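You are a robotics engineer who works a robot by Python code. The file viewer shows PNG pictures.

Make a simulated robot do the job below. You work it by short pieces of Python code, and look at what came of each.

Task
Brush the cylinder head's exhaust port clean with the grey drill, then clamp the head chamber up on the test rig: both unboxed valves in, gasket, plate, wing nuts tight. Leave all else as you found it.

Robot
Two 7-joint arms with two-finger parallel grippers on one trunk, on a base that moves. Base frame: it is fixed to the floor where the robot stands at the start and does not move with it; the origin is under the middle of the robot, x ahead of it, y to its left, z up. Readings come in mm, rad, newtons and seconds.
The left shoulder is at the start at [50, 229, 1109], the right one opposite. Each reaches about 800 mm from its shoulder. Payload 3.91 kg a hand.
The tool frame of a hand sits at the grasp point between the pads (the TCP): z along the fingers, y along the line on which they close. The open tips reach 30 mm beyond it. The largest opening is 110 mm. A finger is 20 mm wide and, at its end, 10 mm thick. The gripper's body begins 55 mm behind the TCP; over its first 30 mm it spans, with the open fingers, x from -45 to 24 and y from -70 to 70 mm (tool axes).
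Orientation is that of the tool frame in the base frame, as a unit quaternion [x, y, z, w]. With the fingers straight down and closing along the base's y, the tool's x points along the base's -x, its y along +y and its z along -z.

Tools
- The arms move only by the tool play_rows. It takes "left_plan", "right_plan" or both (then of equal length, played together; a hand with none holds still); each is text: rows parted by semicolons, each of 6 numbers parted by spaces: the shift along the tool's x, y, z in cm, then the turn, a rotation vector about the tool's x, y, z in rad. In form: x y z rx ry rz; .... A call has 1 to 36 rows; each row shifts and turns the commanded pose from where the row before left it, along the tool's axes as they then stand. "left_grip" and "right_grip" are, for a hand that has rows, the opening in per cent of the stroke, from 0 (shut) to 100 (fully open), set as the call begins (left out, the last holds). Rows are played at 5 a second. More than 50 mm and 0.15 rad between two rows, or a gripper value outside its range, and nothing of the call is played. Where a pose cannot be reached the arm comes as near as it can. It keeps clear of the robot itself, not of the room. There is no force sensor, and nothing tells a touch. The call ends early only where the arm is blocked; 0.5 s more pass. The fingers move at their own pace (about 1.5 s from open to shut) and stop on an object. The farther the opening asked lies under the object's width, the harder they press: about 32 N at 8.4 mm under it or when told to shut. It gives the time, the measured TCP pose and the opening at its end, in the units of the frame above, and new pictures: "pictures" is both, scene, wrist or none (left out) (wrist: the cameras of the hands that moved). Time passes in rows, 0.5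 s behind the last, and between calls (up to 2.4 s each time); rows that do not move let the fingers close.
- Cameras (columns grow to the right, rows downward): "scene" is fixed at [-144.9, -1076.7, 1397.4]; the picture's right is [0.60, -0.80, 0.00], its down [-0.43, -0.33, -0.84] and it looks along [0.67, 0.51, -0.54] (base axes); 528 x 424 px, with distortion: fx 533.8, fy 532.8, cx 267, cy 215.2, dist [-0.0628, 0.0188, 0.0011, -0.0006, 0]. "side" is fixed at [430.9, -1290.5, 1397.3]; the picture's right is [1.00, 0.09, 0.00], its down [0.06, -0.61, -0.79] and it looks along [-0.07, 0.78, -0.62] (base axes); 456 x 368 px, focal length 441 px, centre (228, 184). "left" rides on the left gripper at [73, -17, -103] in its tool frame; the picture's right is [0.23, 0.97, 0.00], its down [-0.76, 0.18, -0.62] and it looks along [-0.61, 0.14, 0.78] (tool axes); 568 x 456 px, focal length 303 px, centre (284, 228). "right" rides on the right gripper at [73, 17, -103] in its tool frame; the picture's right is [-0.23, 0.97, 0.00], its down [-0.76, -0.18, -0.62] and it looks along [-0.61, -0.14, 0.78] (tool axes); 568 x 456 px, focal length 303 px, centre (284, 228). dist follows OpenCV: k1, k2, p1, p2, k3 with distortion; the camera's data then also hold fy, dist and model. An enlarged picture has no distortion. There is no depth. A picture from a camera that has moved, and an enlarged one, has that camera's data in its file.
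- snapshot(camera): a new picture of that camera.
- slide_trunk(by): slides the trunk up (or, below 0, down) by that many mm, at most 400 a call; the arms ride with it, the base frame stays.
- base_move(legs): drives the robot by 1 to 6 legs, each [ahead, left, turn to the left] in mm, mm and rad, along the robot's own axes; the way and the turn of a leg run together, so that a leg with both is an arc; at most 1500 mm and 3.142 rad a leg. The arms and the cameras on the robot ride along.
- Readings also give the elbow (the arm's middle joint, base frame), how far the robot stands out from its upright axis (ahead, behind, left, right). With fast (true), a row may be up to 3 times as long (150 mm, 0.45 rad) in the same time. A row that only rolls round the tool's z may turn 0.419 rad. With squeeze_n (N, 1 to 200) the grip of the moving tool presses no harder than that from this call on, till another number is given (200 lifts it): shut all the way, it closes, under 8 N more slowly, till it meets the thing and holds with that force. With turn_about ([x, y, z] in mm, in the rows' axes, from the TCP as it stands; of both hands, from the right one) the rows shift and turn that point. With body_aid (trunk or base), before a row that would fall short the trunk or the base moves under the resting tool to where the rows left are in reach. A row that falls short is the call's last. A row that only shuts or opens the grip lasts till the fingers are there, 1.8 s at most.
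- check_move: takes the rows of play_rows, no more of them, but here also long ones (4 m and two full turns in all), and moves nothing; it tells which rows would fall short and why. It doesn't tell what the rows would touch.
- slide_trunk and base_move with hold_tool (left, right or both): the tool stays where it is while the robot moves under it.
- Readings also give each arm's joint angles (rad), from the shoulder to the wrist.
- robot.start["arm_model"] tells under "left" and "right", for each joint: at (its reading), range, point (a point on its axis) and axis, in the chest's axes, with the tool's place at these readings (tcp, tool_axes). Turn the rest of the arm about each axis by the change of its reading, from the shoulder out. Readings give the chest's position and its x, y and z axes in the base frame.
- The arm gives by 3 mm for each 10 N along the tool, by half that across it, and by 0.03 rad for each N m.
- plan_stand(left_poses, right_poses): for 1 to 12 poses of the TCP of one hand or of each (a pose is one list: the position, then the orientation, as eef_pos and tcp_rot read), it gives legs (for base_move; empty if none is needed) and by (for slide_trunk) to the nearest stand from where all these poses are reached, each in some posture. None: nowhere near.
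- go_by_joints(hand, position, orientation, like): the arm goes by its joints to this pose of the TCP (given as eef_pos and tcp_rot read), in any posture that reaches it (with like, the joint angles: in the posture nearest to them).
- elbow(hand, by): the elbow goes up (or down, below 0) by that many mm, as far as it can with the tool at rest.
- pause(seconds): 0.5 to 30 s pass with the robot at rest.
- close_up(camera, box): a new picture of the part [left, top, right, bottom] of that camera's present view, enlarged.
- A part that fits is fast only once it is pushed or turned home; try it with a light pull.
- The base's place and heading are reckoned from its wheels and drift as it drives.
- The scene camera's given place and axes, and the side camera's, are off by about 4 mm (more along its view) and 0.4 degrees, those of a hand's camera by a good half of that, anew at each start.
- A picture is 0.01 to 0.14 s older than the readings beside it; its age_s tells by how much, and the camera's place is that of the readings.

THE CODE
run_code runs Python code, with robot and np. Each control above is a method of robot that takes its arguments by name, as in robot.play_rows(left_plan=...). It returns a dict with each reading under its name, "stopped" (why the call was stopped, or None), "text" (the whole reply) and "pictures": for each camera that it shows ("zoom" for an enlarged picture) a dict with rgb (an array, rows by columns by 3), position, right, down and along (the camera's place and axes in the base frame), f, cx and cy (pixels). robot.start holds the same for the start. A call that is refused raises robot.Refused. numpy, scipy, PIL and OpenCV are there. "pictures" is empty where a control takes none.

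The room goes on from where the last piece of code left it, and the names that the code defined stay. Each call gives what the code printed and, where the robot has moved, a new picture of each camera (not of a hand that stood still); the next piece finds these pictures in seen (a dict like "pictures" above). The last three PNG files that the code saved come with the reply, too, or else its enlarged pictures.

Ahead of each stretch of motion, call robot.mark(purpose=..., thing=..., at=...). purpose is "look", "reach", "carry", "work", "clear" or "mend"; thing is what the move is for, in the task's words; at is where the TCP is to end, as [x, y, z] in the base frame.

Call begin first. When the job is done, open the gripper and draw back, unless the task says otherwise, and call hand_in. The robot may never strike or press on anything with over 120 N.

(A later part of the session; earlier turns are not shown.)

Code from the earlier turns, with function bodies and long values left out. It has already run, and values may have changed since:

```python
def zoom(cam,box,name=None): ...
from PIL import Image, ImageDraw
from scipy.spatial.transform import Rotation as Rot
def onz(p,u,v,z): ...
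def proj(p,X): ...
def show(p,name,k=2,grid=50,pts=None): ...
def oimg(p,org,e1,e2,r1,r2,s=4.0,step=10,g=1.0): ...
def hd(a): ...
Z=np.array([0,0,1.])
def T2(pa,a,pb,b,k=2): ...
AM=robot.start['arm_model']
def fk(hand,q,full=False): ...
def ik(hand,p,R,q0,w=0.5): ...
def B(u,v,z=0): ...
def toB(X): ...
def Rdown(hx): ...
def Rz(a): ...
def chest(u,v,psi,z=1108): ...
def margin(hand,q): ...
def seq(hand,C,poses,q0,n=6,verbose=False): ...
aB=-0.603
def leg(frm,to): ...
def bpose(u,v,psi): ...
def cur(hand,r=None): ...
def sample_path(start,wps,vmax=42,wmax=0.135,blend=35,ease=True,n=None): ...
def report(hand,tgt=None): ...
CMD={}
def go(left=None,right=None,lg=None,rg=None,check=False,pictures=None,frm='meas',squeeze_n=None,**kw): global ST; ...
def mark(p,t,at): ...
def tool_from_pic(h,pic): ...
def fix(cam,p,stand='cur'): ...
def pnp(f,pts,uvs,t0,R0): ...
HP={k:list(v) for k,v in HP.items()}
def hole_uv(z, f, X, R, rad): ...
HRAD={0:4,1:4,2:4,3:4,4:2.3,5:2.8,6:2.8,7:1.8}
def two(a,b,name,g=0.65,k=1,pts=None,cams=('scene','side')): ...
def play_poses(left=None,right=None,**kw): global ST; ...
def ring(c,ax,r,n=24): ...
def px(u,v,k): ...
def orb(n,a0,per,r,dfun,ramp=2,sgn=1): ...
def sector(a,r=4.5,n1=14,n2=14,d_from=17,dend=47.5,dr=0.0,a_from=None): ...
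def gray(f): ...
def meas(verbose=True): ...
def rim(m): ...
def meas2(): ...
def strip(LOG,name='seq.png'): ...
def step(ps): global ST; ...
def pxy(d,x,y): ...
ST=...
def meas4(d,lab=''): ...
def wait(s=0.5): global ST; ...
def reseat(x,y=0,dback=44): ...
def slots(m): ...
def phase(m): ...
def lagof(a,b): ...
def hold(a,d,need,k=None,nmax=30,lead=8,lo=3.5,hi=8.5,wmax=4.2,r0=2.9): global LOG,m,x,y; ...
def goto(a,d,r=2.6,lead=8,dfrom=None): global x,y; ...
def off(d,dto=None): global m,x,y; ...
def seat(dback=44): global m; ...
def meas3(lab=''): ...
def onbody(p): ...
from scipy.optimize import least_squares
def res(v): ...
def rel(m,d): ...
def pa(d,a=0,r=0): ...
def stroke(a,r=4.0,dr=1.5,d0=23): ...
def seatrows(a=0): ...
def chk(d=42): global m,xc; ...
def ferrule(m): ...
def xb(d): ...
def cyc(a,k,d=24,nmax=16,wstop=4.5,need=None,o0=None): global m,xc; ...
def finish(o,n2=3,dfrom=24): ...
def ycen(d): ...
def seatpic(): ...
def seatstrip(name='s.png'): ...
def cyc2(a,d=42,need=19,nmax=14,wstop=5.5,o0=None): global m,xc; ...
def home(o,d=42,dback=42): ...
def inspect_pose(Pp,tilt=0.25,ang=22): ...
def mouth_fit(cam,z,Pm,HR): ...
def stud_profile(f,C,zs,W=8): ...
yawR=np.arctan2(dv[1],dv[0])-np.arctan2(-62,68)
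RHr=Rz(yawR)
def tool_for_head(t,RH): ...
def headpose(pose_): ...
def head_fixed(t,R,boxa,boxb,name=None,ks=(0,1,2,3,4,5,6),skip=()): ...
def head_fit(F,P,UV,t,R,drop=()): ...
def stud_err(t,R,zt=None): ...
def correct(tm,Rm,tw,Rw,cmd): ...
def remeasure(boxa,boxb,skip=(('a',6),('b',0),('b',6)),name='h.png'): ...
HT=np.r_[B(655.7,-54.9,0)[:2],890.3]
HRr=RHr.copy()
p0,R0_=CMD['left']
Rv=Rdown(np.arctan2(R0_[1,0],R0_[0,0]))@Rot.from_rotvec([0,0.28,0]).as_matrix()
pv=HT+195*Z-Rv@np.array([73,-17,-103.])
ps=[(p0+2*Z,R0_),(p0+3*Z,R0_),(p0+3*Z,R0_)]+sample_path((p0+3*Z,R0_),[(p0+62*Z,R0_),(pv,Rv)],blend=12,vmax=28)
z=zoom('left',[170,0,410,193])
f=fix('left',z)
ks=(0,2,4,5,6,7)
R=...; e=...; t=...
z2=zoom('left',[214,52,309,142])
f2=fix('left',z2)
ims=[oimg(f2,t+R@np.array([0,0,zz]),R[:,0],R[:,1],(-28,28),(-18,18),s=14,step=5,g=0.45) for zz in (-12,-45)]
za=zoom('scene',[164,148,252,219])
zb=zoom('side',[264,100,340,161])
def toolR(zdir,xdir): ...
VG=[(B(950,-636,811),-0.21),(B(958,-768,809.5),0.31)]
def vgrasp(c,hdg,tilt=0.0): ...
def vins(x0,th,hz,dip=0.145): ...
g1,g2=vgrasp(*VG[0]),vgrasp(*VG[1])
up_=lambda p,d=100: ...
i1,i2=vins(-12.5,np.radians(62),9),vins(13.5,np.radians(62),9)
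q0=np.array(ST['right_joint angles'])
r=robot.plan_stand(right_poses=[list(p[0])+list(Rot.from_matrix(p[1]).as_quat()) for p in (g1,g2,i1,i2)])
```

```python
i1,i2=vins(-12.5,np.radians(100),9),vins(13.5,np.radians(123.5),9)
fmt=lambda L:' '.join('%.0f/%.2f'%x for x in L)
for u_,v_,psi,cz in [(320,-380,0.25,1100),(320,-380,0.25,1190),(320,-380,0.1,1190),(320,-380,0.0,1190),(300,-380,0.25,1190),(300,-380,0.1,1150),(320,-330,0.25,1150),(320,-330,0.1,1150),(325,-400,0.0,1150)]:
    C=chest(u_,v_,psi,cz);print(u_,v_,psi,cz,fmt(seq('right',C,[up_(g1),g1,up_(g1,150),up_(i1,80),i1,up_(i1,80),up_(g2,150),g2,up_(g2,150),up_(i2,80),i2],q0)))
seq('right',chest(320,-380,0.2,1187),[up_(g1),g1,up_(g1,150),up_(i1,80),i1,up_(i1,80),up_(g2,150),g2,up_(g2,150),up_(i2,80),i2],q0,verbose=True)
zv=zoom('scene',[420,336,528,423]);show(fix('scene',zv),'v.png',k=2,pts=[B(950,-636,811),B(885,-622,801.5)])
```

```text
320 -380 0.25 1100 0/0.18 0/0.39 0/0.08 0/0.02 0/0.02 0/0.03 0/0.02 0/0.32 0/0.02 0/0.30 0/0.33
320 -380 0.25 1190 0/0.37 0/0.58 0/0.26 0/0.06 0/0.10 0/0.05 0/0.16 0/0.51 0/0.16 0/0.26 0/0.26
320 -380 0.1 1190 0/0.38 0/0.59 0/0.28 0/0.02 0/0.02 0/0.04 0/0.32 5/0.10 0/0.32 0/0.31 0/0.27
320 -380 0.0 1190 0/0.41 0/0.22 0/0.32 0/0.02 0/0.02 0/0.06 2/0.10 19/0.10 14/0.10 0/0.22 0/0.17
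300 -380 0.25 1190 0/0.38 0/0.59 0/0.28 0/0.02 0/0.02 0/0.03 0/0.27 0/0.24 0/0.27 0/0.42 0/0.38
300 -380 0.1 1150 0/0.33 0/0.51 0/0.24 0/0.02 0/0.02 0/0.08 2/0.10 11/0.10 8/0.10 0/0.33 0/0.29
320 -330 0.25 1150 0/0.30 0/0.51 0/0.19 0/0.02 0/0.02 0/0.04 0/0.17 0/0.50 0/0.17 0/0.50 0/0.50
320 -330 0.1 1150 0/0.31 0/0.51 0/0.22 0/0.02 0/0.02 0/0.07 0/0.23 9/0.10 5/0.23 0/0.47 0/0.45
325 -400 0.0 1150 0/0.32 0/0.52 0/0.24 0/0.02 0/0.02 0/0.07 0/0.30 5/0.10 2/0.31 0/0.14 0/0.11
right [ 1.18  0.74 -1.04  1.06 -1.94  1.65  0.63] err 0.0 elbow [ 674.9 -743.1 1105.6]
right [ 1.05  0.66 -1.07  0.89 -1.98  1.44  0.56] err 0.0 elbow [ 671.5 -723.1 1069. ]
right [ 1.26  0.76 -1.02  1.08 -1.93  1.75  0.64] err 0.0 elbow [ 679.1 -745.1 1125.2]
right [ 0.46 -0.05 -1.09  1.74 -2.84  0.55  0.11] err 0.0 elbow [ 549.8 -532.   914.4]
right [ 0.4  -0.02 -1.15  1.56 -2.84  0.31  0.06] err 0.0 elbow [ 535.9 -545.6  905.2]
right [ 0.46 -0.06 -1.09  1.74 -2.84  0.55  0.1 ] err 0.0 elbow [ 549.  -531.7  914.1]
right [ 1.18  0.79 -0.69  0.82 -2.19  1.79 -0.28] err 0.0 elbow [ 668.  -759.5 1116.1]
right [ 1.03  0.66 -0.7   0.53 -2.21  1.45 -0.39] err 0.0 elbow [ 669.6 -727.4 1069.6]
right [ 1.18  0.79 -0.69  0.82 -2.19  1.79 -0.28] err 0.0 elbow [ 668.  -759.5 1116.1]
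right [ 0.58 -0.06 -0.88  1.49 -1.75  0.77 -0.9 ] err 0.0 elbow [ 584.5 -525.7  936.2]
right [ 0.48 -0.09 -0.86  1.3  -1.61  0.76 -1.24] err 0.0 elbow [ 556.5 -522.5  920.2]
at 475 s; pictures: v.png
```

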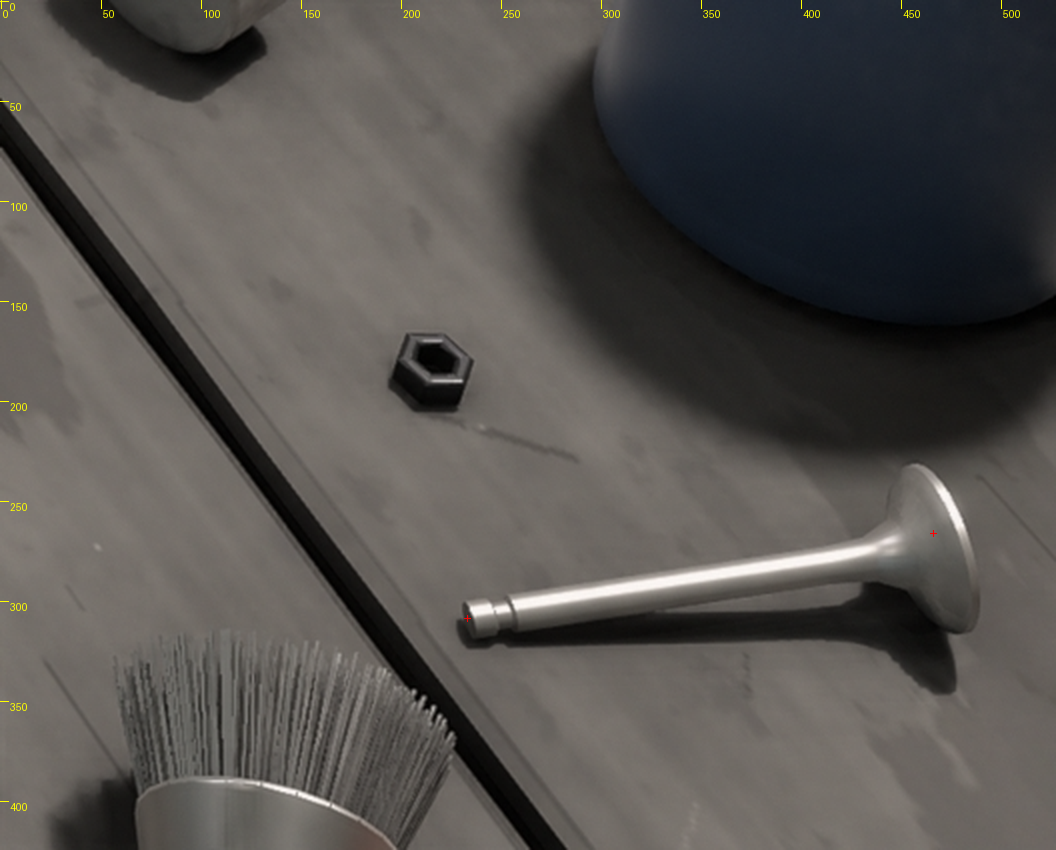

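```python
def manifold(hand,C,pose_,nseed=60):
    lo,hi=np.array(AM[hand]['range']).T;rng=np.random.default_rng(1);out=[]
    p=C[1].T@(pose_[0]-C[0]);R=C[1].T@pose_[1]
    for i in range(nseed):
        q,e=ik(hand,p,R,lo+(hi-lo)*rng.uniform(0.15,0.85,7),w=0.05)
        if e<0.5: out.append((toB(C[0]+C[1]@fk(hand,q,True)[2][3]),q))
    out.sort(key=lambda x:(x[1][5]>0,x[0][2]));return out
for st_ in [(320,-380,0.25,1190)]:
  for nm,p_ in (('i1',i1),('i2',i2)):
    print(st_,nm)
    for el,q in manifold('right',chest(*st_),p_,50)[::2]: print('  ',el.round(),np.array2string(q,precision=2),'m %.2f'%margin('right',q).min())
```

```text
(320, -380, 0.25, 1190) i1
   [ 468. -520.  890.] [ 0.15 -0.14 -0.85  1.59  0.63 -0.44  2.54] m 0.27
   [ 473. -522.  891.] [ 0.17 -0.12 -0.87  1.59  0.62 -0.43  2.58] m 0.28
   [ 444. -507.  891.] [ 0.08 -0.2  -0.76  1.59  0.69 -0.5   2.37] m 0.20
   [ 428. -496.  894.] [ 0.04 -0.25 -0.71  1.59  0.72 -0.54  2.27] m 0.15
   [ 564. -551.  915.] [ 0.46  0.05 -1.21  1.59  0.04 -0.3  -2.73] m 0.27
   [ 603. -554.  938.] [ 0.61  0.09 -1.38  1.59 -0.31 -0.32 -2.2 ] m 0.50
   [ 635. -551.  964.] [ 0.75  0.11 -1.54  1.59 -0.54 -0.38 -1.81] m 0.51
   [ 656. -544.  987.] [ 0.86  0.11 -1.66  1.59 -0.64 -0.45 -1.58] m 0.51
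   [ 661. -542.  993.] [ 0.89  0.1  -1.69  1.59 -0.66 -0.46 -1.52] m 0.51
   [ 690. -520. 1043.] [ 1.1   0.05 -1.93  1.59 -0.74 -0.61 -1.19] m 0.45
   [ 465. -518.  890.] [ 0.14 -0.15 -0.84  1.59 -2.5   0.45 -0.62] m 0.26
   [ 467. -519.  890.] [ 0.15 -0.14 -0.84  1.59 -2.51  0.44 -0.61] m 0.26
   [ 489. -529.  892.] [ 0.21 -0.09 -0.92  1.59 -2.58  0.39 -0.43] m 0.28
   [ 436. -501.  892.] [ 0.06 -0.23 -0.73  1.59 -2.44  0.52 -0.83] m 0.17
   [ 496. -532.  893.] [ 0.23 -0.07 -0.95  1.59 -2.62  0.38 -0.37] m 0.24
   [ 504. -535.  894.] [ 0.26 -0.05 -0.98  1.59 -2.66  0.36 -0.29] m 0.21
   [ 519. -541.  898.] [ 0.31 -0.02 -1.03  1.59 -2.75  0.34 -0.14] m 0.12
   [ 533. -545.  902.] [ 0.35  0.   -1.08  1.59 -2.84  0.32  0.02] m 0.02
   [ 653. -546.  984.] [ 0.85  0.11 -1.64  1.59  2.51  0.44  1.54] m 0.35
(320, -380, 0.25, 1190) i2
   [ 528. -503.  910.] [ 0.36 -0.15 -0.66  1.35  1.36 -0.89  1.89] m 0.25
   [ 569. -529.  921.] [ 0.48 -0.02 -0.87  1.35  1.56 -0.71  1.92] m 0.38
   [ 606. -546.  941.] [ 0.61  0.07 -1.08  1.35  1.78 -0.54  1.89] m 0.47
   [ 617. -550.  949.] [ 0.65  0.09 -1.14  1.35  1.86 -0.5   1.87] m 0.49
   [ 625. -552.  955.] [ 0.69  0.1  -1.2   1.35  1.94 -0.46  1.84] m 0.50
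   [ 700. -540. 1054.] [ 1.13  0.13 -1.83  1.35 -2.58 -0.28  0.58] m 0.28
   [ 706. -533. 1071.] [ 1.2   0.11 -1.93  1.35 -2.32 -0.33  0.4 ] m 0.51
   [ 708. -529. 1078.] [ 1.23  0.1  -1.97  1.35 -2.22 -0.35  0.34] m 0.50
   [ 714. -507. 1112.] [ 1.35  0.03 -2.16  1.35 -1.89 -0.48  0.17] m 0.41
   [ 549. -517.  914.] [ 0.42 -0.08 -0.76  1.35 -1.69  0.8  -1.23] m 0.32
   [ 575. -533.  924.] [ 0.5  -0.01 -0.91  1.35 -1.55  0.68 -1.22] m 0.39
   [ 609. -547.  943.] [ 0.62  0.07 -1.1   1.35 -1.34  0.53 -1.25] m 0.47
   [ 620. -551.  951.] [ 0.67  0.09 -1.17  1.35 -1.25  0.48 -1.28] m 0.49
   [ 641. -555.  969.] [ 0.76  0.13 -1.3   1.35 -1.03  0.39 -1.38] m 0.53
   [ 644. -555.  973.] [ 0.78  0.13 -1.32  1.35 -0.99  0.37 -1.41] m 0.53
   [ 656. -556.  985.] [ 0.84  0.14 -1.41  1.35 -0.82  0.33 -1.52] m 0.54
   [ 659. -556.  988.] [ 0.85  0.14 -1.43  1.35 -0.76  0.31 -1.55] m 0.55
   [ 684. -551. 1023.] [ 1.    0.15 -1.65  1.35 -0.07  0.25 -2.07] m 0.55
   [ 689. -548. 1031.] [ 1.04  0.15 -1.7   1.35  0.12  0.25 -2.22] m 0.55
at 475 s; pictures: none, as the robot has not moved
```

```python
za=zoom('scene',[400,272,528,412]);zb=zoom('side',[270,307,380,368])
fa,fb=fix('scene',za),fix('side',zb)
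mc=B(1010,-565,0)
pts=[mc+45*hd(t)+Z*zz for t in np.linspace(0,2*np.pi,24,endpoint=False) for zz in (799,895)]
two(za,zb,'m.png',k=2,pts=pts)
p_,R_=cur('left');zc=zoom('side',[285,10,395,110]);fc=fix('side',zc)
box=[p_+R_@np.array([x,y,zz]) for x in (-24,24) for y in (-57,57) for zz in (-55,-72)]+[p_+R_@np.array([x,y,-55]) for x in (-45,) for y in (-20,20)]+[p_+R_@np.array([x,y,30]) for x in (-10,10) for y in (-60.5,60.5)]
q=dict(fc);q['rgb']=(255*(fc['rgb']/255.)**0.6).astype(np.uint8);show(q,'g.png',k=2,pts=box)
```

```text
at 475 s; pictures: m.png, g.png
```

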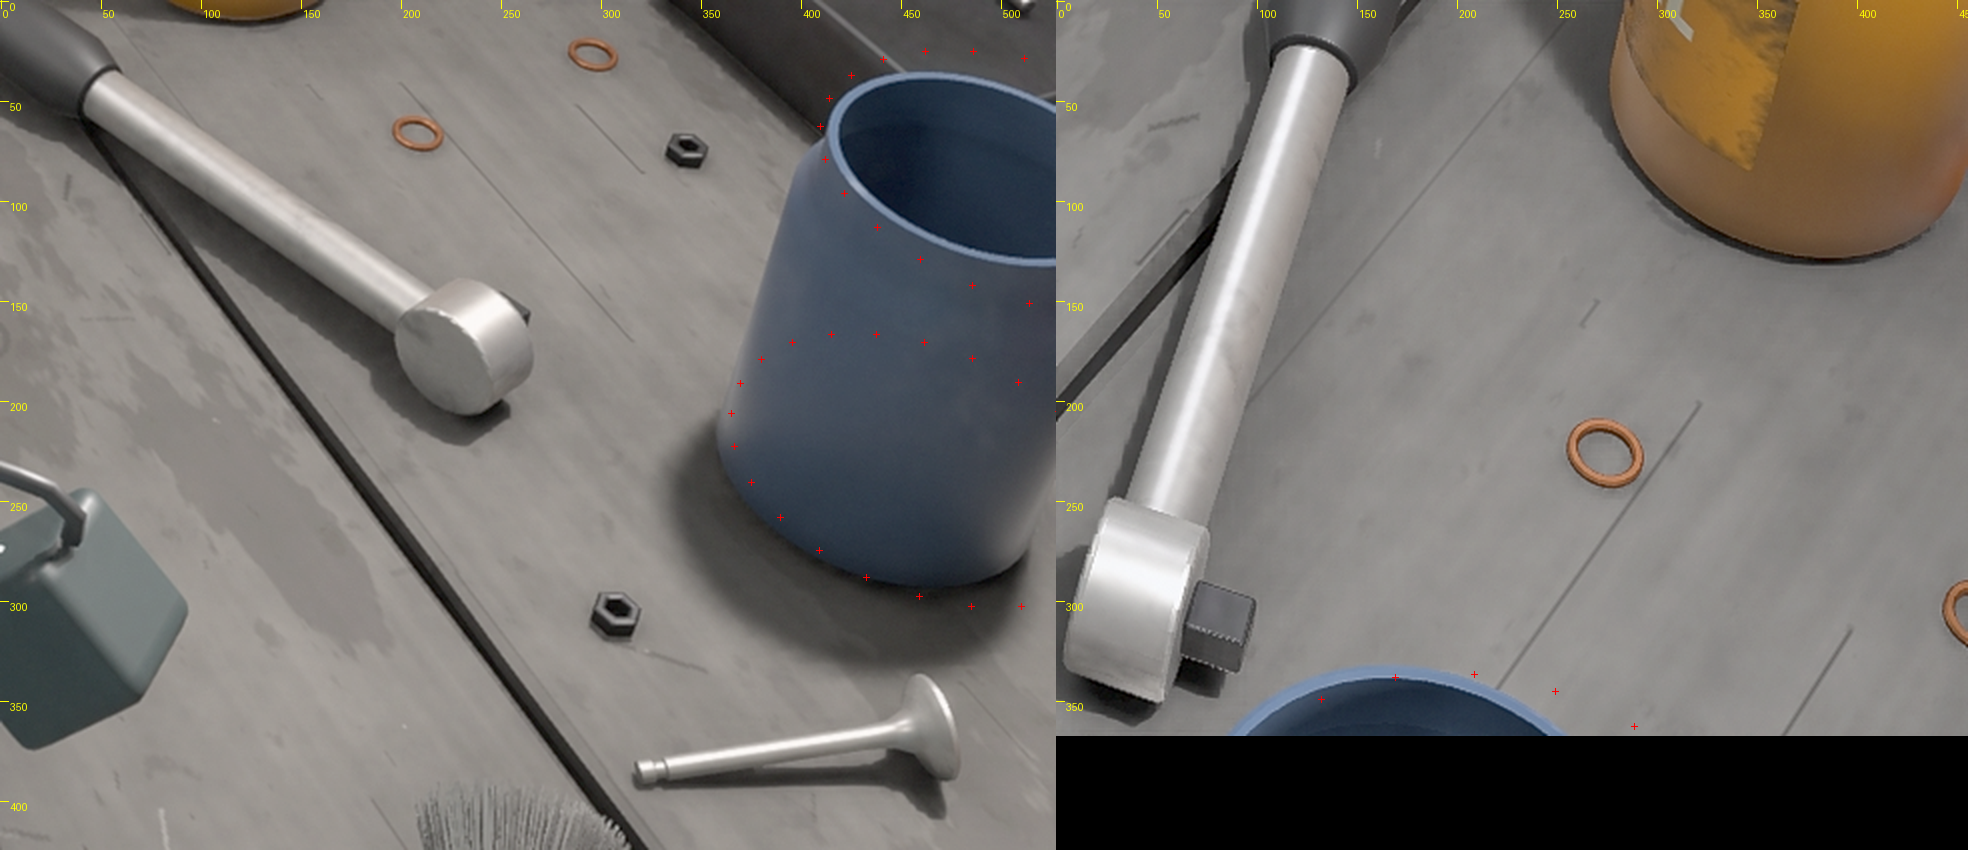

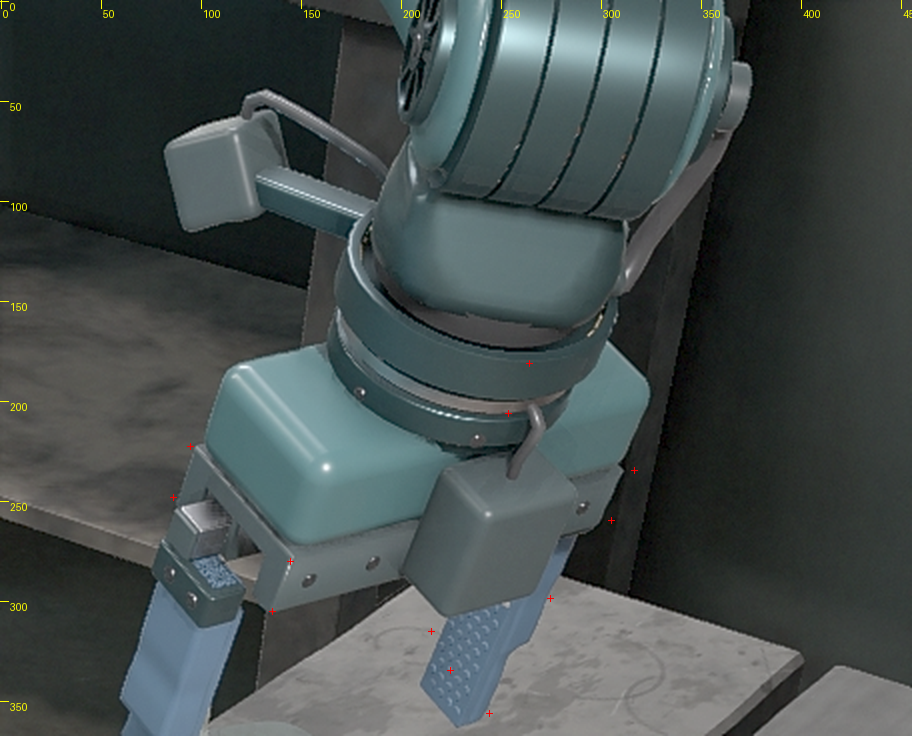

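```python
ra=[(827,130),(840,95),(880,76),(925,72),(990,82),(1055,107),(850,190),(900,232),(970,258),(1040,266)]
rb=[(174,735),(224,692),(284,669),(334,665),(414,680),(484,715),(509,735)]
def cres(x): return [np.linalg.norm(toB(onz(f_,*px(u,v,2),x[2]))[:2]-x[:2])-x[3] for f_,L in ((fa,ra),(fb,rb)) for u,v in L]
s=least_squares(cres,[1005,-565,890,40]);print('rim',s.x,np.abs(s.fun).max());MUG=s.x
ba=[(730,480),(790,540),(860,575),(940,586),(1000,572),(1030,545)]
print([round(np.linalg.norm(toB(onz(fa,*px(u,v,2),802))[:2]-MUG[:2]),1) for u,v in ba])
# valve 1 from the scene camera
fv=fix('scene',zv)
tipv=onz(fv,*px(467,617,2),801.5);print('tip',toB(tipv))
for r_ in (10.3,12): 
    c=onz(fv,*px(938,548,2),799+r_);print(r_,toB(c),np.linalg.norm(c-tipv))
    d=(c-tipv)/np.linalg.norm(c-tipv);P_=np.array([proj(fv,p) for p in ring(c,d,r_,90)])*2+.5;print(P_[:,1].min(),P_[:,1].max())
def gripper_pts(pose_,w):
    P=[[x,y,zz] for x in np.linspace(-24,24,7) for y in np.linspace(-56,56,15) for zz in (-55,-75,-100)]
    P+=[[x,s*(w/2+t_),zz] for x in (-10,0,10) for s in (-1,1) for t_,zz in ((0,30),(10,30),(10,0),(16,-5),(16,-40),(20,-55))]
    return np.array([toB(pose_[0]+pose_[1]@np.array(p,float)) for p in P])
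def mugclear(pose_,w):
    P=gripper_pts(pose_,w);r=np.linalg.norm(P[:,:2]-MUG[:2],axis=1)-43.5;h=P[:,2]-MUG[2]
    return np.where(h>0,np.hypot(np.clip(r,0,None),h),r).min()
for tl in (0,0.07,0.145,0.22): print(tl,round(mugclear(vgrasp(B(950,-637,811),-0.23,tl),44),1))
```

```text
rim [ 996.4 -563.1  899.9   33.3] 0.9703584947795747
[np.float64(38.0), np.float64(38.6), np.float64(39.2), np.float64(38.8), np.float64(38.5), np.float64(38.1)]
tip [ 885.1 -621.9  801.5]
10.3 [ 950.2 -637.4  809.3] 67.38891004257508
472.22356550611585 624.5050585705133
12 [ 948.9 -638.4  811. ] 66.55336518801478
459.55477751250305 637.4564627289333
0 -16.9
0.07 -16.7
0.145 -15.3
0.22 -12.7
at 475 s; pictures: none, as the robot has not moved
```

```python
def vgrasp(c,hdg,tilt=0.0,roll=0.0,dz=21.,dx=-6.,slope=0.14):
    ax=hd(aB+hdg)*np.cos(slope)+Z*np.sin(slope)
    R=Rot.from_rotvec(ax*roll).as_matrix()@Rdown(aB+hdg)@Rot.from_rotvec([0,tilt,0]).as_matrix()
    return c-R@np.array([dx,0,dz]),R
def mugclear(pose_,w):
    P=gripper_pts(pose_,w);r=np.linalg.norm(P[:,:2]-MUG[:2],axis=1)-40;h=P[:,2]-900.5
    return np.where(h>0,np.hypot(np.clip(r,0,None),h),r).min(),P[:,2].min()-799
c1v=B(949.3,-638,810.5)
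for tl in (0.0,0.05,0.1):
    for rl in (0.15,0.2,0.25,0.3):
        print(tl,rl,[ (dz,np.round(mugclear(vgrasp(c1v,-0.25,tl,rl,dz),31),1).tolist()) for dz in (25,26,27)],toB(vgrasp(c1v,-0.25,tl,rl)[1][:,2]))
```

```text
0.0 0.15 [(25, [0.1, 2.8]), (26, [0.2, 3.8]), (27, [0.4, 4.8])] [ 0.   0.1 -1. ]
0.0 0.2 [(25, [4.3, 1.6]), (26, [4.5, 2.6]), (27, [4.9, 3.5])] [ 0.   0.2 -1. ]
0.0 0.25 [(25, [8.6, 0.4]), (26, [9.1, 1.4]), (27, [9.6, 2.3])] [ 0.1  0.2 -1. ]
0.0 0.3 [(25, [13.2, -0.8]), (26, [13.8, 0.2]), (27, [14.4, 1.1])] [ 0.1  0.3 -1. ]
0.05 0.15 [(25, [0.4, 2.6]), (26, [0.5, 3.6]), (27, [1.1, 4.6])] [ 0.1  0.1 -1. ]
0.05 0.2 [(25, [4.8, 1.4]), (26, [5.2, 2.4]), (27, [5.8, 3.3])] [ 0.1  0.2 -1. ]
0.05 0.25 [(25, [9.5, 0.2]), (26, [10.0, 1.2]), (27, [10.6, 2.1])] [ 0.1  0.2 -1. ]
0.05 0.3 [(25, [14.2, -1.0]), (26, [14.8, 0.0]), (27, [15.5, 1.0])] [ 0.1  0.3 -1. ]
0.1 0.15 [(25, [1.1, 2.4]), (26, [1.6, 3.4]), (27, [2.4, 4.4])] [ 0.1  0.1 -1. ]
0.1 0.2 [(25, [5.8, 1.2]), (26, [6.4, 2.2]), (27, [7.1, 3.2])] [ 0.1  0.2 -1. ]
0.1 0.25 [(25, [10.6, 0.0]), (26, [11.3, 1.0]), (27, [11.9, 2.0])] [ 0.2  0.2 -1. ]
0.1 0.3 [(25, [15.4, -1.1]), (26, [16.1, -0.2]), (27, [16.8, 0.8])] [ 0.2  0.3 -1. ]
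at 475 s; pictures: none, as the robot has not moved
```

```python
def base_tf(frm,to):
    Q=Rz(to[2]-frm[2]);a=np.r_[frm[:2],0];b=np.r_[to[:2],0]
    return (lambda P:(b+Q@(P[0]-a),Q@P[1])),(lambda P:(a+Q.T@(P[0]-b),Q.T@P[1]))
b0=list(ST['robot x, y, heading']);b1=bpose(320,-380,0.25);fw,bw=base_tf(b0,b1)
g1=vgrasp(c1v,-0.25,0.0,0.2,26,-4.5)
hov1=(g1[0]-125*g1[1][:,2]+B(-8,0,0),g1[1]);print(toB(hov1[0]),mugclear(hov1,60))
rp=bw(hov1);lp=bw((B(640,170,1000),Rdown(aB+3.0)));print(toB(rp[0]),toB(lp[0]))
print(fmt(seq('right',chest(320,-380,0.25,1187),[hov1,g1],q0)))
go(left=[(CMD['left'][0]+B(0,30,30),None),lp],right=[rp],frm='cmd',check=True)
mark('reach','valves',hov1[0])
go(left=[(CMD['left'][0]+B(0,30,30),None),lp],right=[rp],frm='cmd',rg=30)
print(leg(b0,b1))
```

```text
[ 938.7 -667.9  958.6] (np.float64(49.56431111921916), np.float64(122.25085103594176))
[ 536.9 -669.2  958.6] [ 694.   206.4 1000. ]
0/0.42 0/0.66
8 rows: every row is in reach
rows 8 t 477.5 stopped: None chest z 1188.2
left B[693.9 205.4 999. ] w=101.1 q=[ 1.4   1.29 -1.36  1.58  1.52 -1.62 -0.1 ] elb=[ 432.5  351.6 1173.8] errB=[-0.1 -0.9 -1. ] rot(mrad,B)=[ 2.1  3.9 -2.4]
right B[ 535.5 -671.1  959.7] w=33.2 q=[ 1.08  0.99 -0.9   1.22 -1.74  1.59  0.6 ] elb=[ 219.9 -633.2 1112.8] errB=[-1.4 -1.8  1.1] rot(mrad,B)=[-1.   1.2  2.1]
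[181.7072780350891, -269.29846540125055, 0.52]
at 478 s; pictures: scene, right, left, side
```

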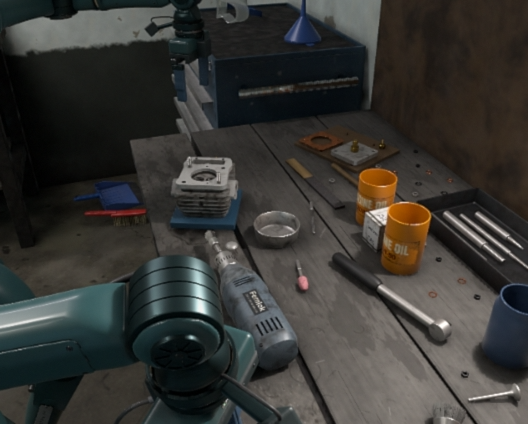

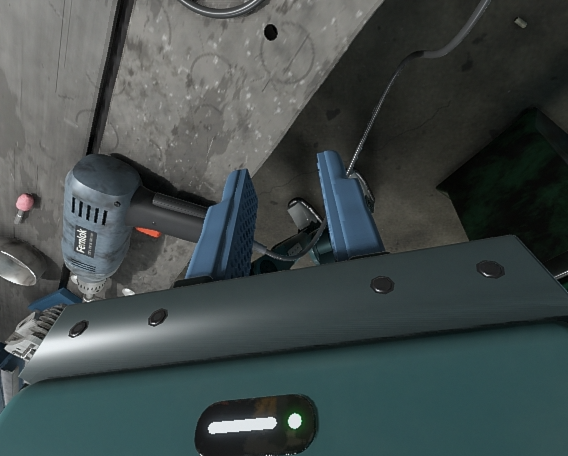

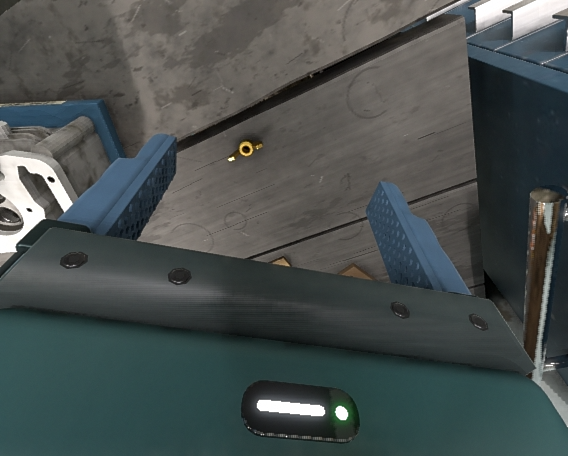

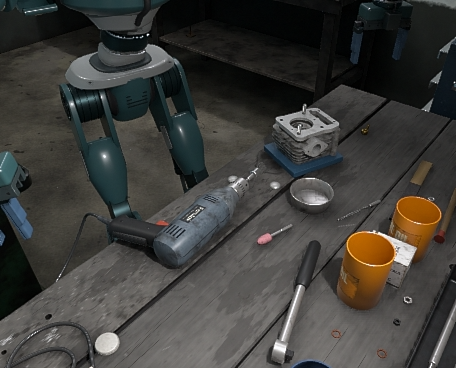

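```python
zn=zoom('left',[198,111,293,187]);fn=fix('left',zn);NUTPIC=fn
show(fn,'n.png',k=1,pts=[B(735,143,805)])
bm=bpose(290,-245,0.0)
mark('reach','valves',hov1[0])
ST=robot.base_move(legs=[leg(b0,bm),leg(bm,b1)]);print(ST['stopped'],ST['clock'],ST['robot x, y, heading'],b1)
for h in ('left','right'): CMD[h]=cur(h);report(h)
```

```text
stopped in leg 2: the robot was blocked (the scanner: something stands in the base's way); the commanded pose is now the measured one 482.8 [67.0, -428.0, -0.489] [np.float64(48.06009678544663), np.float64(-494.45953029239257), -0.353]
left B[689.4 190.1 999.8] w=101.1 q=[ 1.4   1.29 -1.36  1.58  1.52 -1.62 -0.1 ] elb=[ 387.8  220.  1173.7]
right B[ 878.4 -679.   958.7] w=33.2 q=[ 1.08  0.99 -0.91  1.22 -1.74  1.59  0.6 ] elb=[ 570.3 -762.3 1112.4]
at 483 s; pictures: scene, right, left, side, n.png
```

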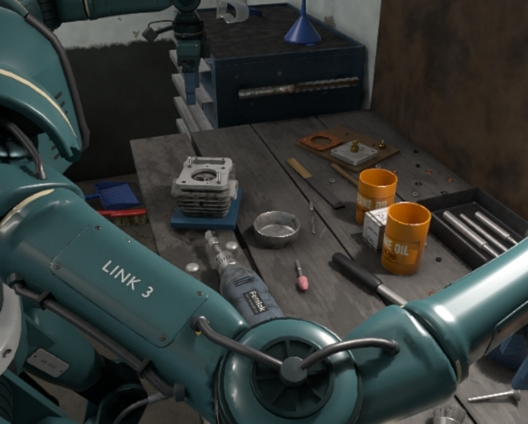

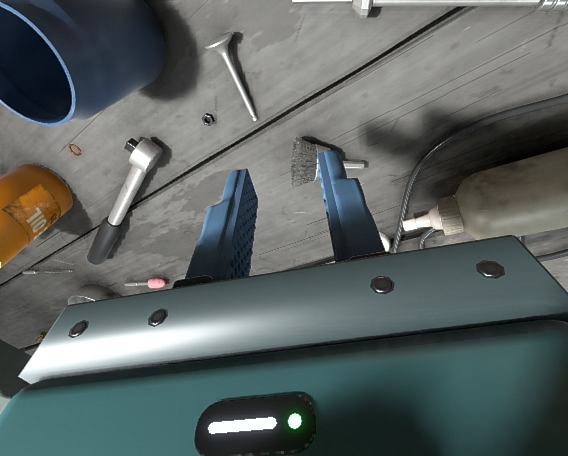

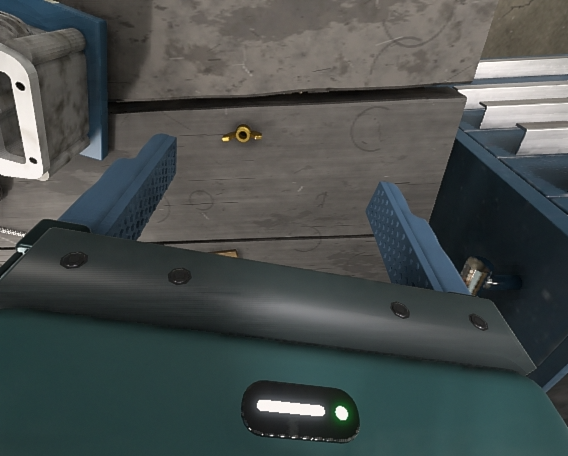

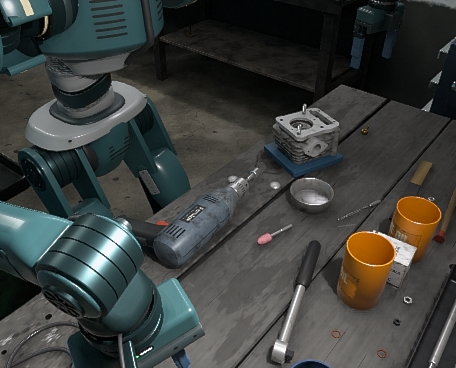

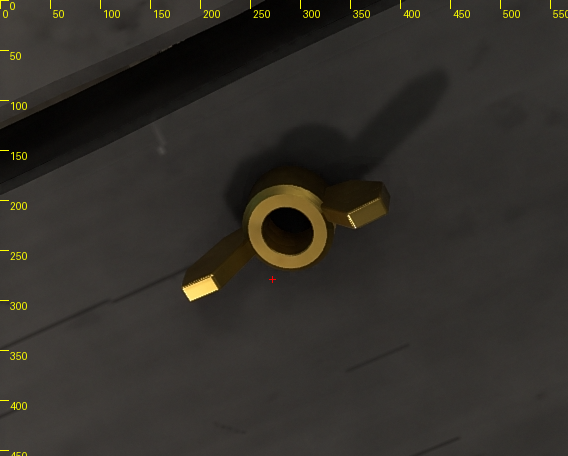

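```python
print(ST['stands out'],ST['chest position'])
def bench_stand(b): c=toB(np.array([b[0],b[1],0]));return c[0],c[1],b[2]-aB
bn=list(ST['robot x, y, heading']);print(bench_stand(bn))
def ps_(L,hand='right'):
    r=robot.plan_stand(**{hand+'_poses':[list(p[0])+list(Rot.from_matrix(p[1]).as_quat()) for p in L]})
    x_,y_,h_=ST['robot x, y, heading'];legs=r.get('legs')
    if legs is None: return r['text']
    for a_,l_,t_ in legs:
        d=Rz(h_+t_/2)@np.array([a_,l_,0])*(np.sinc(t_/2/np.pi));x_+=d[0];y_+=d[1];h_+=t_
    return np.round(bench_stand([x_,y_,h_]),2).tolist(),r.get('by')
c2v=B(958,-768,809.3)
g2=vgrasp(c2v,0.31,0.0,0.0,23,-4.5);g2b=vgrasp(c2v,0.31,0.145,0.0,23,-4.5)
print('g1',ps_([g1]));print('g2',ps_([g2]));print('g2b',ps_([g2b]));print('g1,i1',ps_([g1,i1]));print('all',ps_([g1,g2,i1,i2]));print('all b',ps_([g1,g2b,i1,i2]))
u_,v_,psi=bench_stand(bn);q0=np.array(ST['right_joint angles'])
for cz in (1187,1100,1040):
    print(cz,[fmt(seq('right',chest(u_,v_,psi,cz),[up_(g,60),g],q0)) for g in (g1,g2,g2b,vgrasp(c2v,0.31,0.25,0.1,23,-4.5))])
```

```text
[606.0, 295.0, 579.0, 547.0] [67.5, -427.9, 1188.8]
(np.float64(297.9093648459698), np.float64(-314.52028605015425), 0.11399999999999999)
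g1 ([248.99, -546.59, 1.16], -100.0)
g2 ([248.99, -546.59, 1.16], -100.0)
g2b ([248.99, -546.59, 1.16], -100.0)
g1,i1 ([248.99, -546.59, 1.16], -100.0)
all ([248.99, -546.59, 1.16], -100.0)
all b ([248.99, -546.59, 1.16], -100.0)
1187 ['0/0.53 0/0.20', '22/0.10 31/0.10', '5/0.10 15/0.10', '4/0.10 14/0.10']
1100 ['0/0.37 0/0.48', '15/0.10 19/0.10', '0/0.28 2/0.10', '0/0.33 1/0.10']
1040 ['0/0.26 0/0.37', '16/0.10 16/0.10', '0/0.24 0/0.28', '0/0.32 0/0.33']
at 483 s; pictures: scene, side
```

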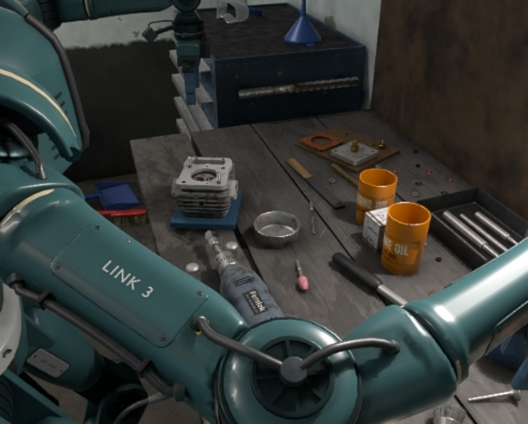

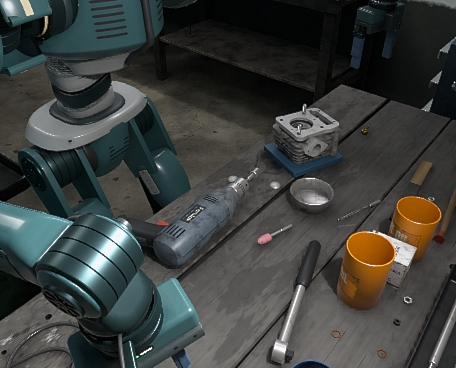

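```python
OD=[np.eye(3),np.zeros(3)]      # bench-fixed frame -> present wheel frame
def toO(P): return OD[0]@P[0]+OD[1],OD[0]@P[1]
def toW(P): return OD[0].T@(P[0]-OD[1]),OD[0].T@P[1]
def fixW(cam,p):
    f=fix(cam,p)
    if cam in('left','right'):
        f=dict(f);f['position']=OD[0].T@(f['position']-OD[1])
        for k in('right','down','along'): f[k]=OD[0].T@f[k]
    return f
zr=zoom('right',[178,25,300,135]);fr=fix('right',zr)
zl=zoom('left',[0,60,130,190]);fl=fix('left',zl)
zl2=zoom('left',[195,96,290,172]);fl2=fix('left',zl2)
for nm,f_,pts in (('r.png',fr,[tipv,c1v]),('l.png',fl,[HT+HRr@np.array(HP[k]) for k in HP])):
    q=dict(f_);q['rgb']=(255*(f_['rgb']/255.)**0.7).astype(np.uint8);show(q,nm,k=2,pts=pts)
show(fl2,'n.png',k=1)
```

```text
at 483 s; pictures: r.png, l.png, n.png
```

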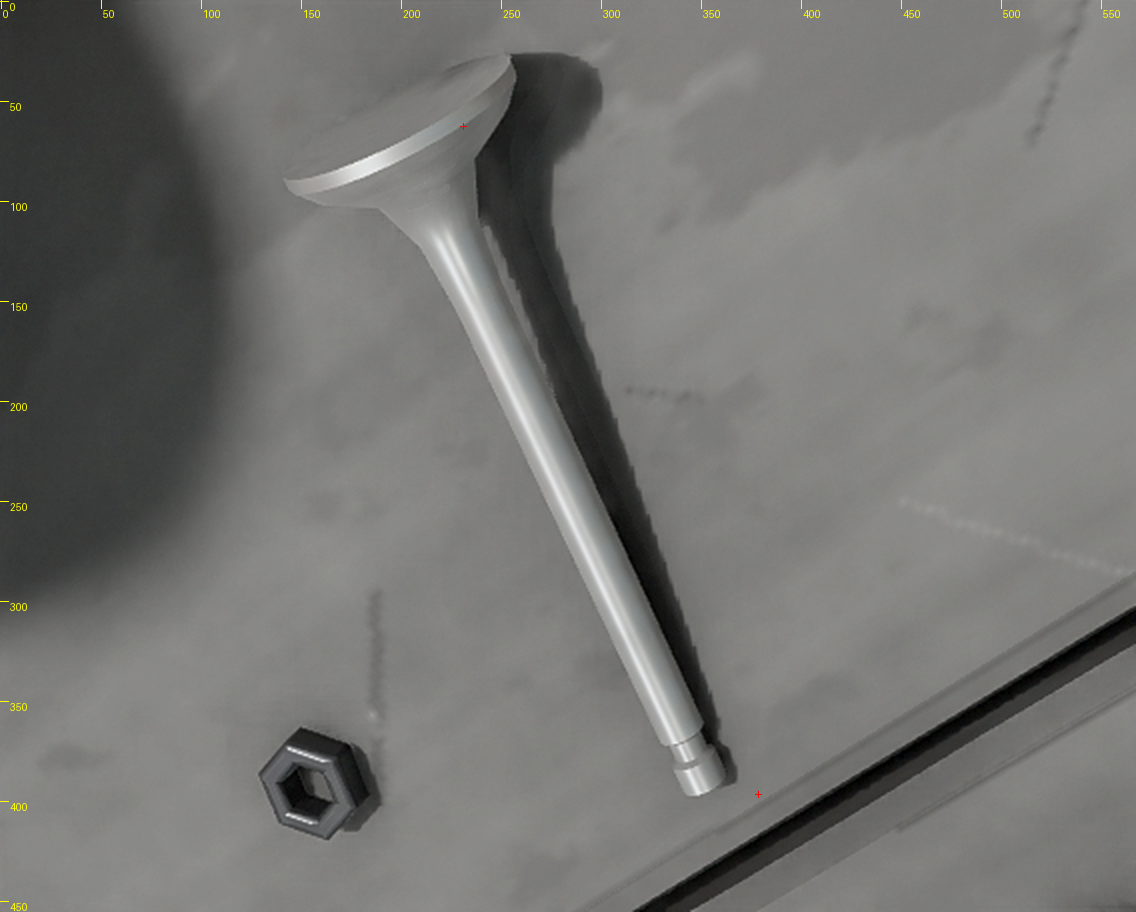

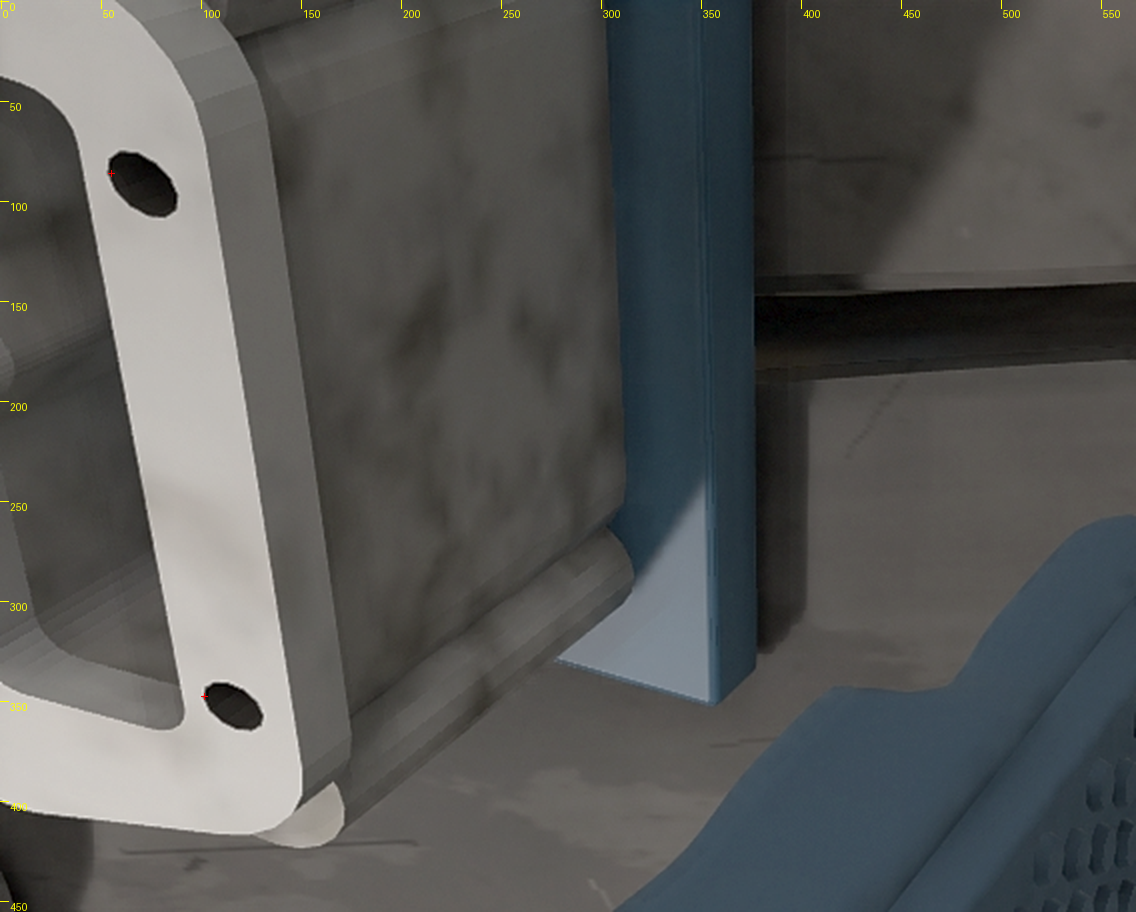

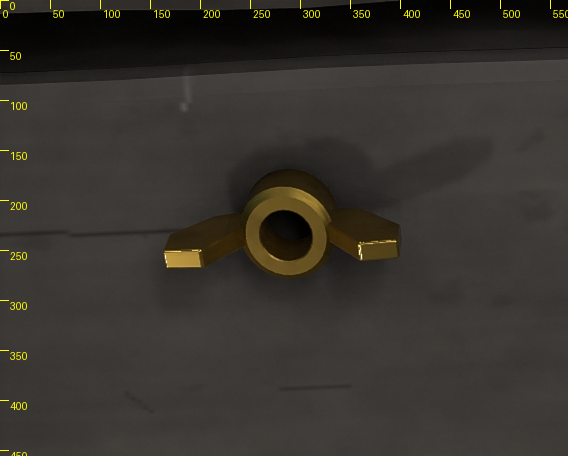

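```python
A_=[tipv,onz(fv,*px(938,548,2),810.5),onz(fv,*px(434,358,2),803.5),HT+HRr@np.array(HP[5]),HT+HRr@np.array(HP[6])]
B_=[onz(fr,*px(704,783,2),801.5),onz(fr,*px(401,124,2),810.5),onz(fr,*px(308,784,2),803.5),onz(fl,*px(233,706,2),890.3),onz(fl,*px(143,184,2),890.3)]
for a_,b_ in zip(A_,B_): print(toB(a_),toB(b_-a_))
def fit2(A_,B_):
    A_,B_=np.array(A_),np.array(B_);ca,cb=A_.mean(0),B_.mean(0);H=(A_-ca)[:,:2].T@(B_-cb)[:,:2];an=np.arctan2(H[0,1]-H[1,0],H[0,0]+H[1,1]);Q=Rz(an);d=cb-Q@ca;d[2]=0
    print('angle',an,'res',[toB(Q@a_+d-b_)[:2].round(1).tolist() for a_,b_ in zip(A_,B_)]);return [Q,d]
OD=fit2(A_,B_)
frw=fixW('right',zr)
for nm,pa_,pb_ in (('tip',(467,617),(704,783)),('disc',(938,548),(401,124))): X,e=T2(fv,pa_,frw,pb_);print(nm,toB(X),e)
a_,b_=onz(fr,*px(286,186,2),810.5),onz(fr,*px(516,62,2),810.5);print('disc width',np.linalg.norm(a_-b_))
cO=onz(fr,*px(401,124,2),810.5);tO=onz(fr,*px(704,783,2),801.5);hv=np.arctan2(*toB(cO-tO)[1::-1]);print(toB(cO),toB(tO),hv,np.linalg.norm(cO-tO))
g1=vgrasp(cO,hv,0.0,0.2,26,-4.5);print(toB(g1[0]),mugclear(toW(g1),33))
# mug rim as the right camera sees it
rr=fixW('right',robot.snapshot(camera='right')['pictures']['right'])
show(rr,'r.png',k=2,pts=[B(MUG[0],MUG[1],MUG[2])+MUG[3]*hd(t) for t in np.linspace(0,2*np.pi,24)])
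go(right=[(g1[0]-95*g1[1][:,2],g1[1]),(g1[0]-22*g1[1][:,2],g1[1])],frm='cmd',check=True)
```

```text
[ 885.1 -621.9  801.5] [3.9 4.5 0. ]
[ 949.3 -638.1  810.5] [3.2 5.  0. ]
[ 907.3 -582.6  803.5] [4.1 4.1 0. ]
[707.9  -0.7 890.3] [1.3 2.5 0. ]
[656.   20.4 890.3] [1.1 2.4 0. ]
angle 0.00465683276521573 res [[0.0, -0.5], [0.8, -0.7], [-0.4, 0.0], [-0.3, 0.7], [-0.2, 0.6]]
tip [ 885.1 -621.6  801.5] [0.2, 0.2]
disc [ 948.5 -638.2  811.5] [0.4, 0.4]
disc width 25.49854907596885
[ 952.5 -633.1  810.5] [ 889.  -617.3  801.5] -0.24297064600818463 66.05394729787308
[ 955.7 -639.   836. ] (np.float64(4.027388773602211), np.float64(2.349805072164827))
5 rows: every row is in reach
at 483 s; pictures: scene, side, r.png
```

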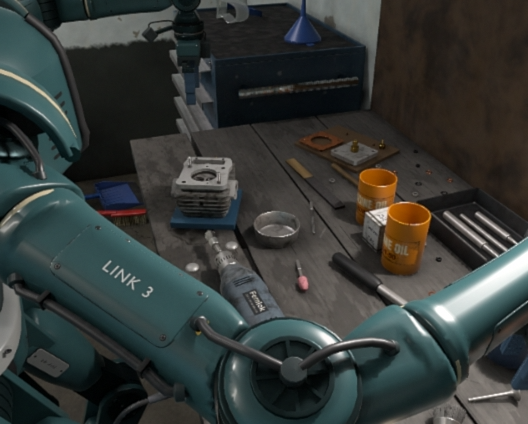

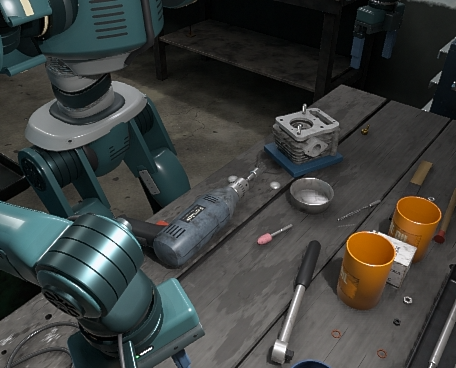

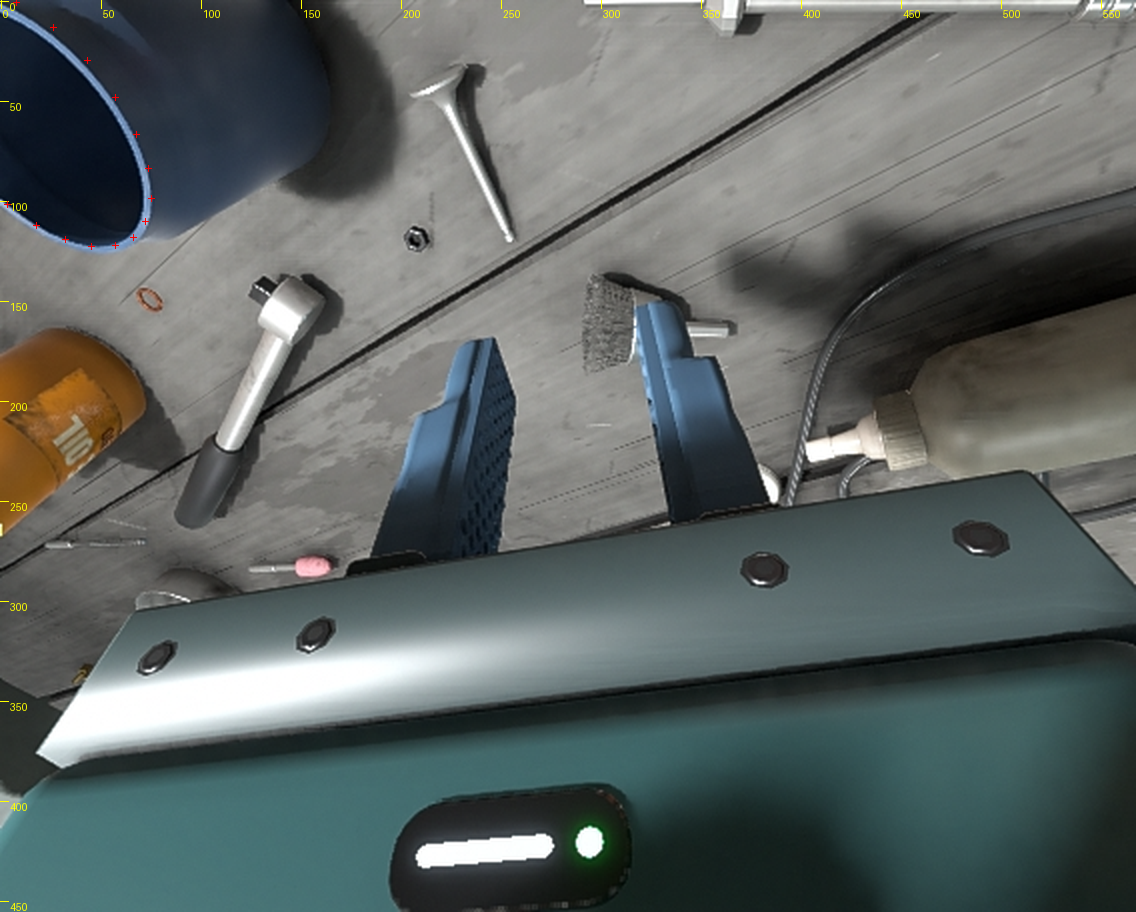

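```python
cO=cO+B(-0.3,0,0.7);g1=vgrasp(cO,hv,0.0,0.2,26,-4.5)
mark('reach','intake valve',g1[0])
go(right=[(g1[0]-95*g1[1][:,2],g1[1]),(g1[0]-20*g1[1][:,2],g1[1])],frm='cmd',rg=31,vmax=36)
zr=zoom('right',[215,120,365,240]);fr=fix('right',zr);tp,tR=tool_from_pic('right',zr)
q=dict(fr);q['rgb']=(255*(fr['rgb']/255.)**0.7).astype(np.uint8)
ax_=(cO-tO)/np.linalg.norm(cO-tO)
show(q,'r.png',k=2,pts=ring(cO,ax_,12.2,16)+[tp+tR@np.array([x,y,30]) for x in (-10,10) for y in (-17,17)])
print(mugclear(toW((tp,tR)),34))
```

```text
rows 6 t 484.3 stopped: None chest z 1188.8
right B[ 953.8 -643.   857.4] w=33.2 q=[ 1.19  0.53 -0.99  0.42 -1.84  1.39  0.13] elb=[ 648.9 -648.7 1097.5] errB=[-0.8 -0.2  1.1] rot(mrad,B)=[ 1.8 -0.4 -0.5]
(np.float64(24.258386229250306), np.float64(23.64965679084503))
at 484 s; pictures: scene, right, side, r.png
```

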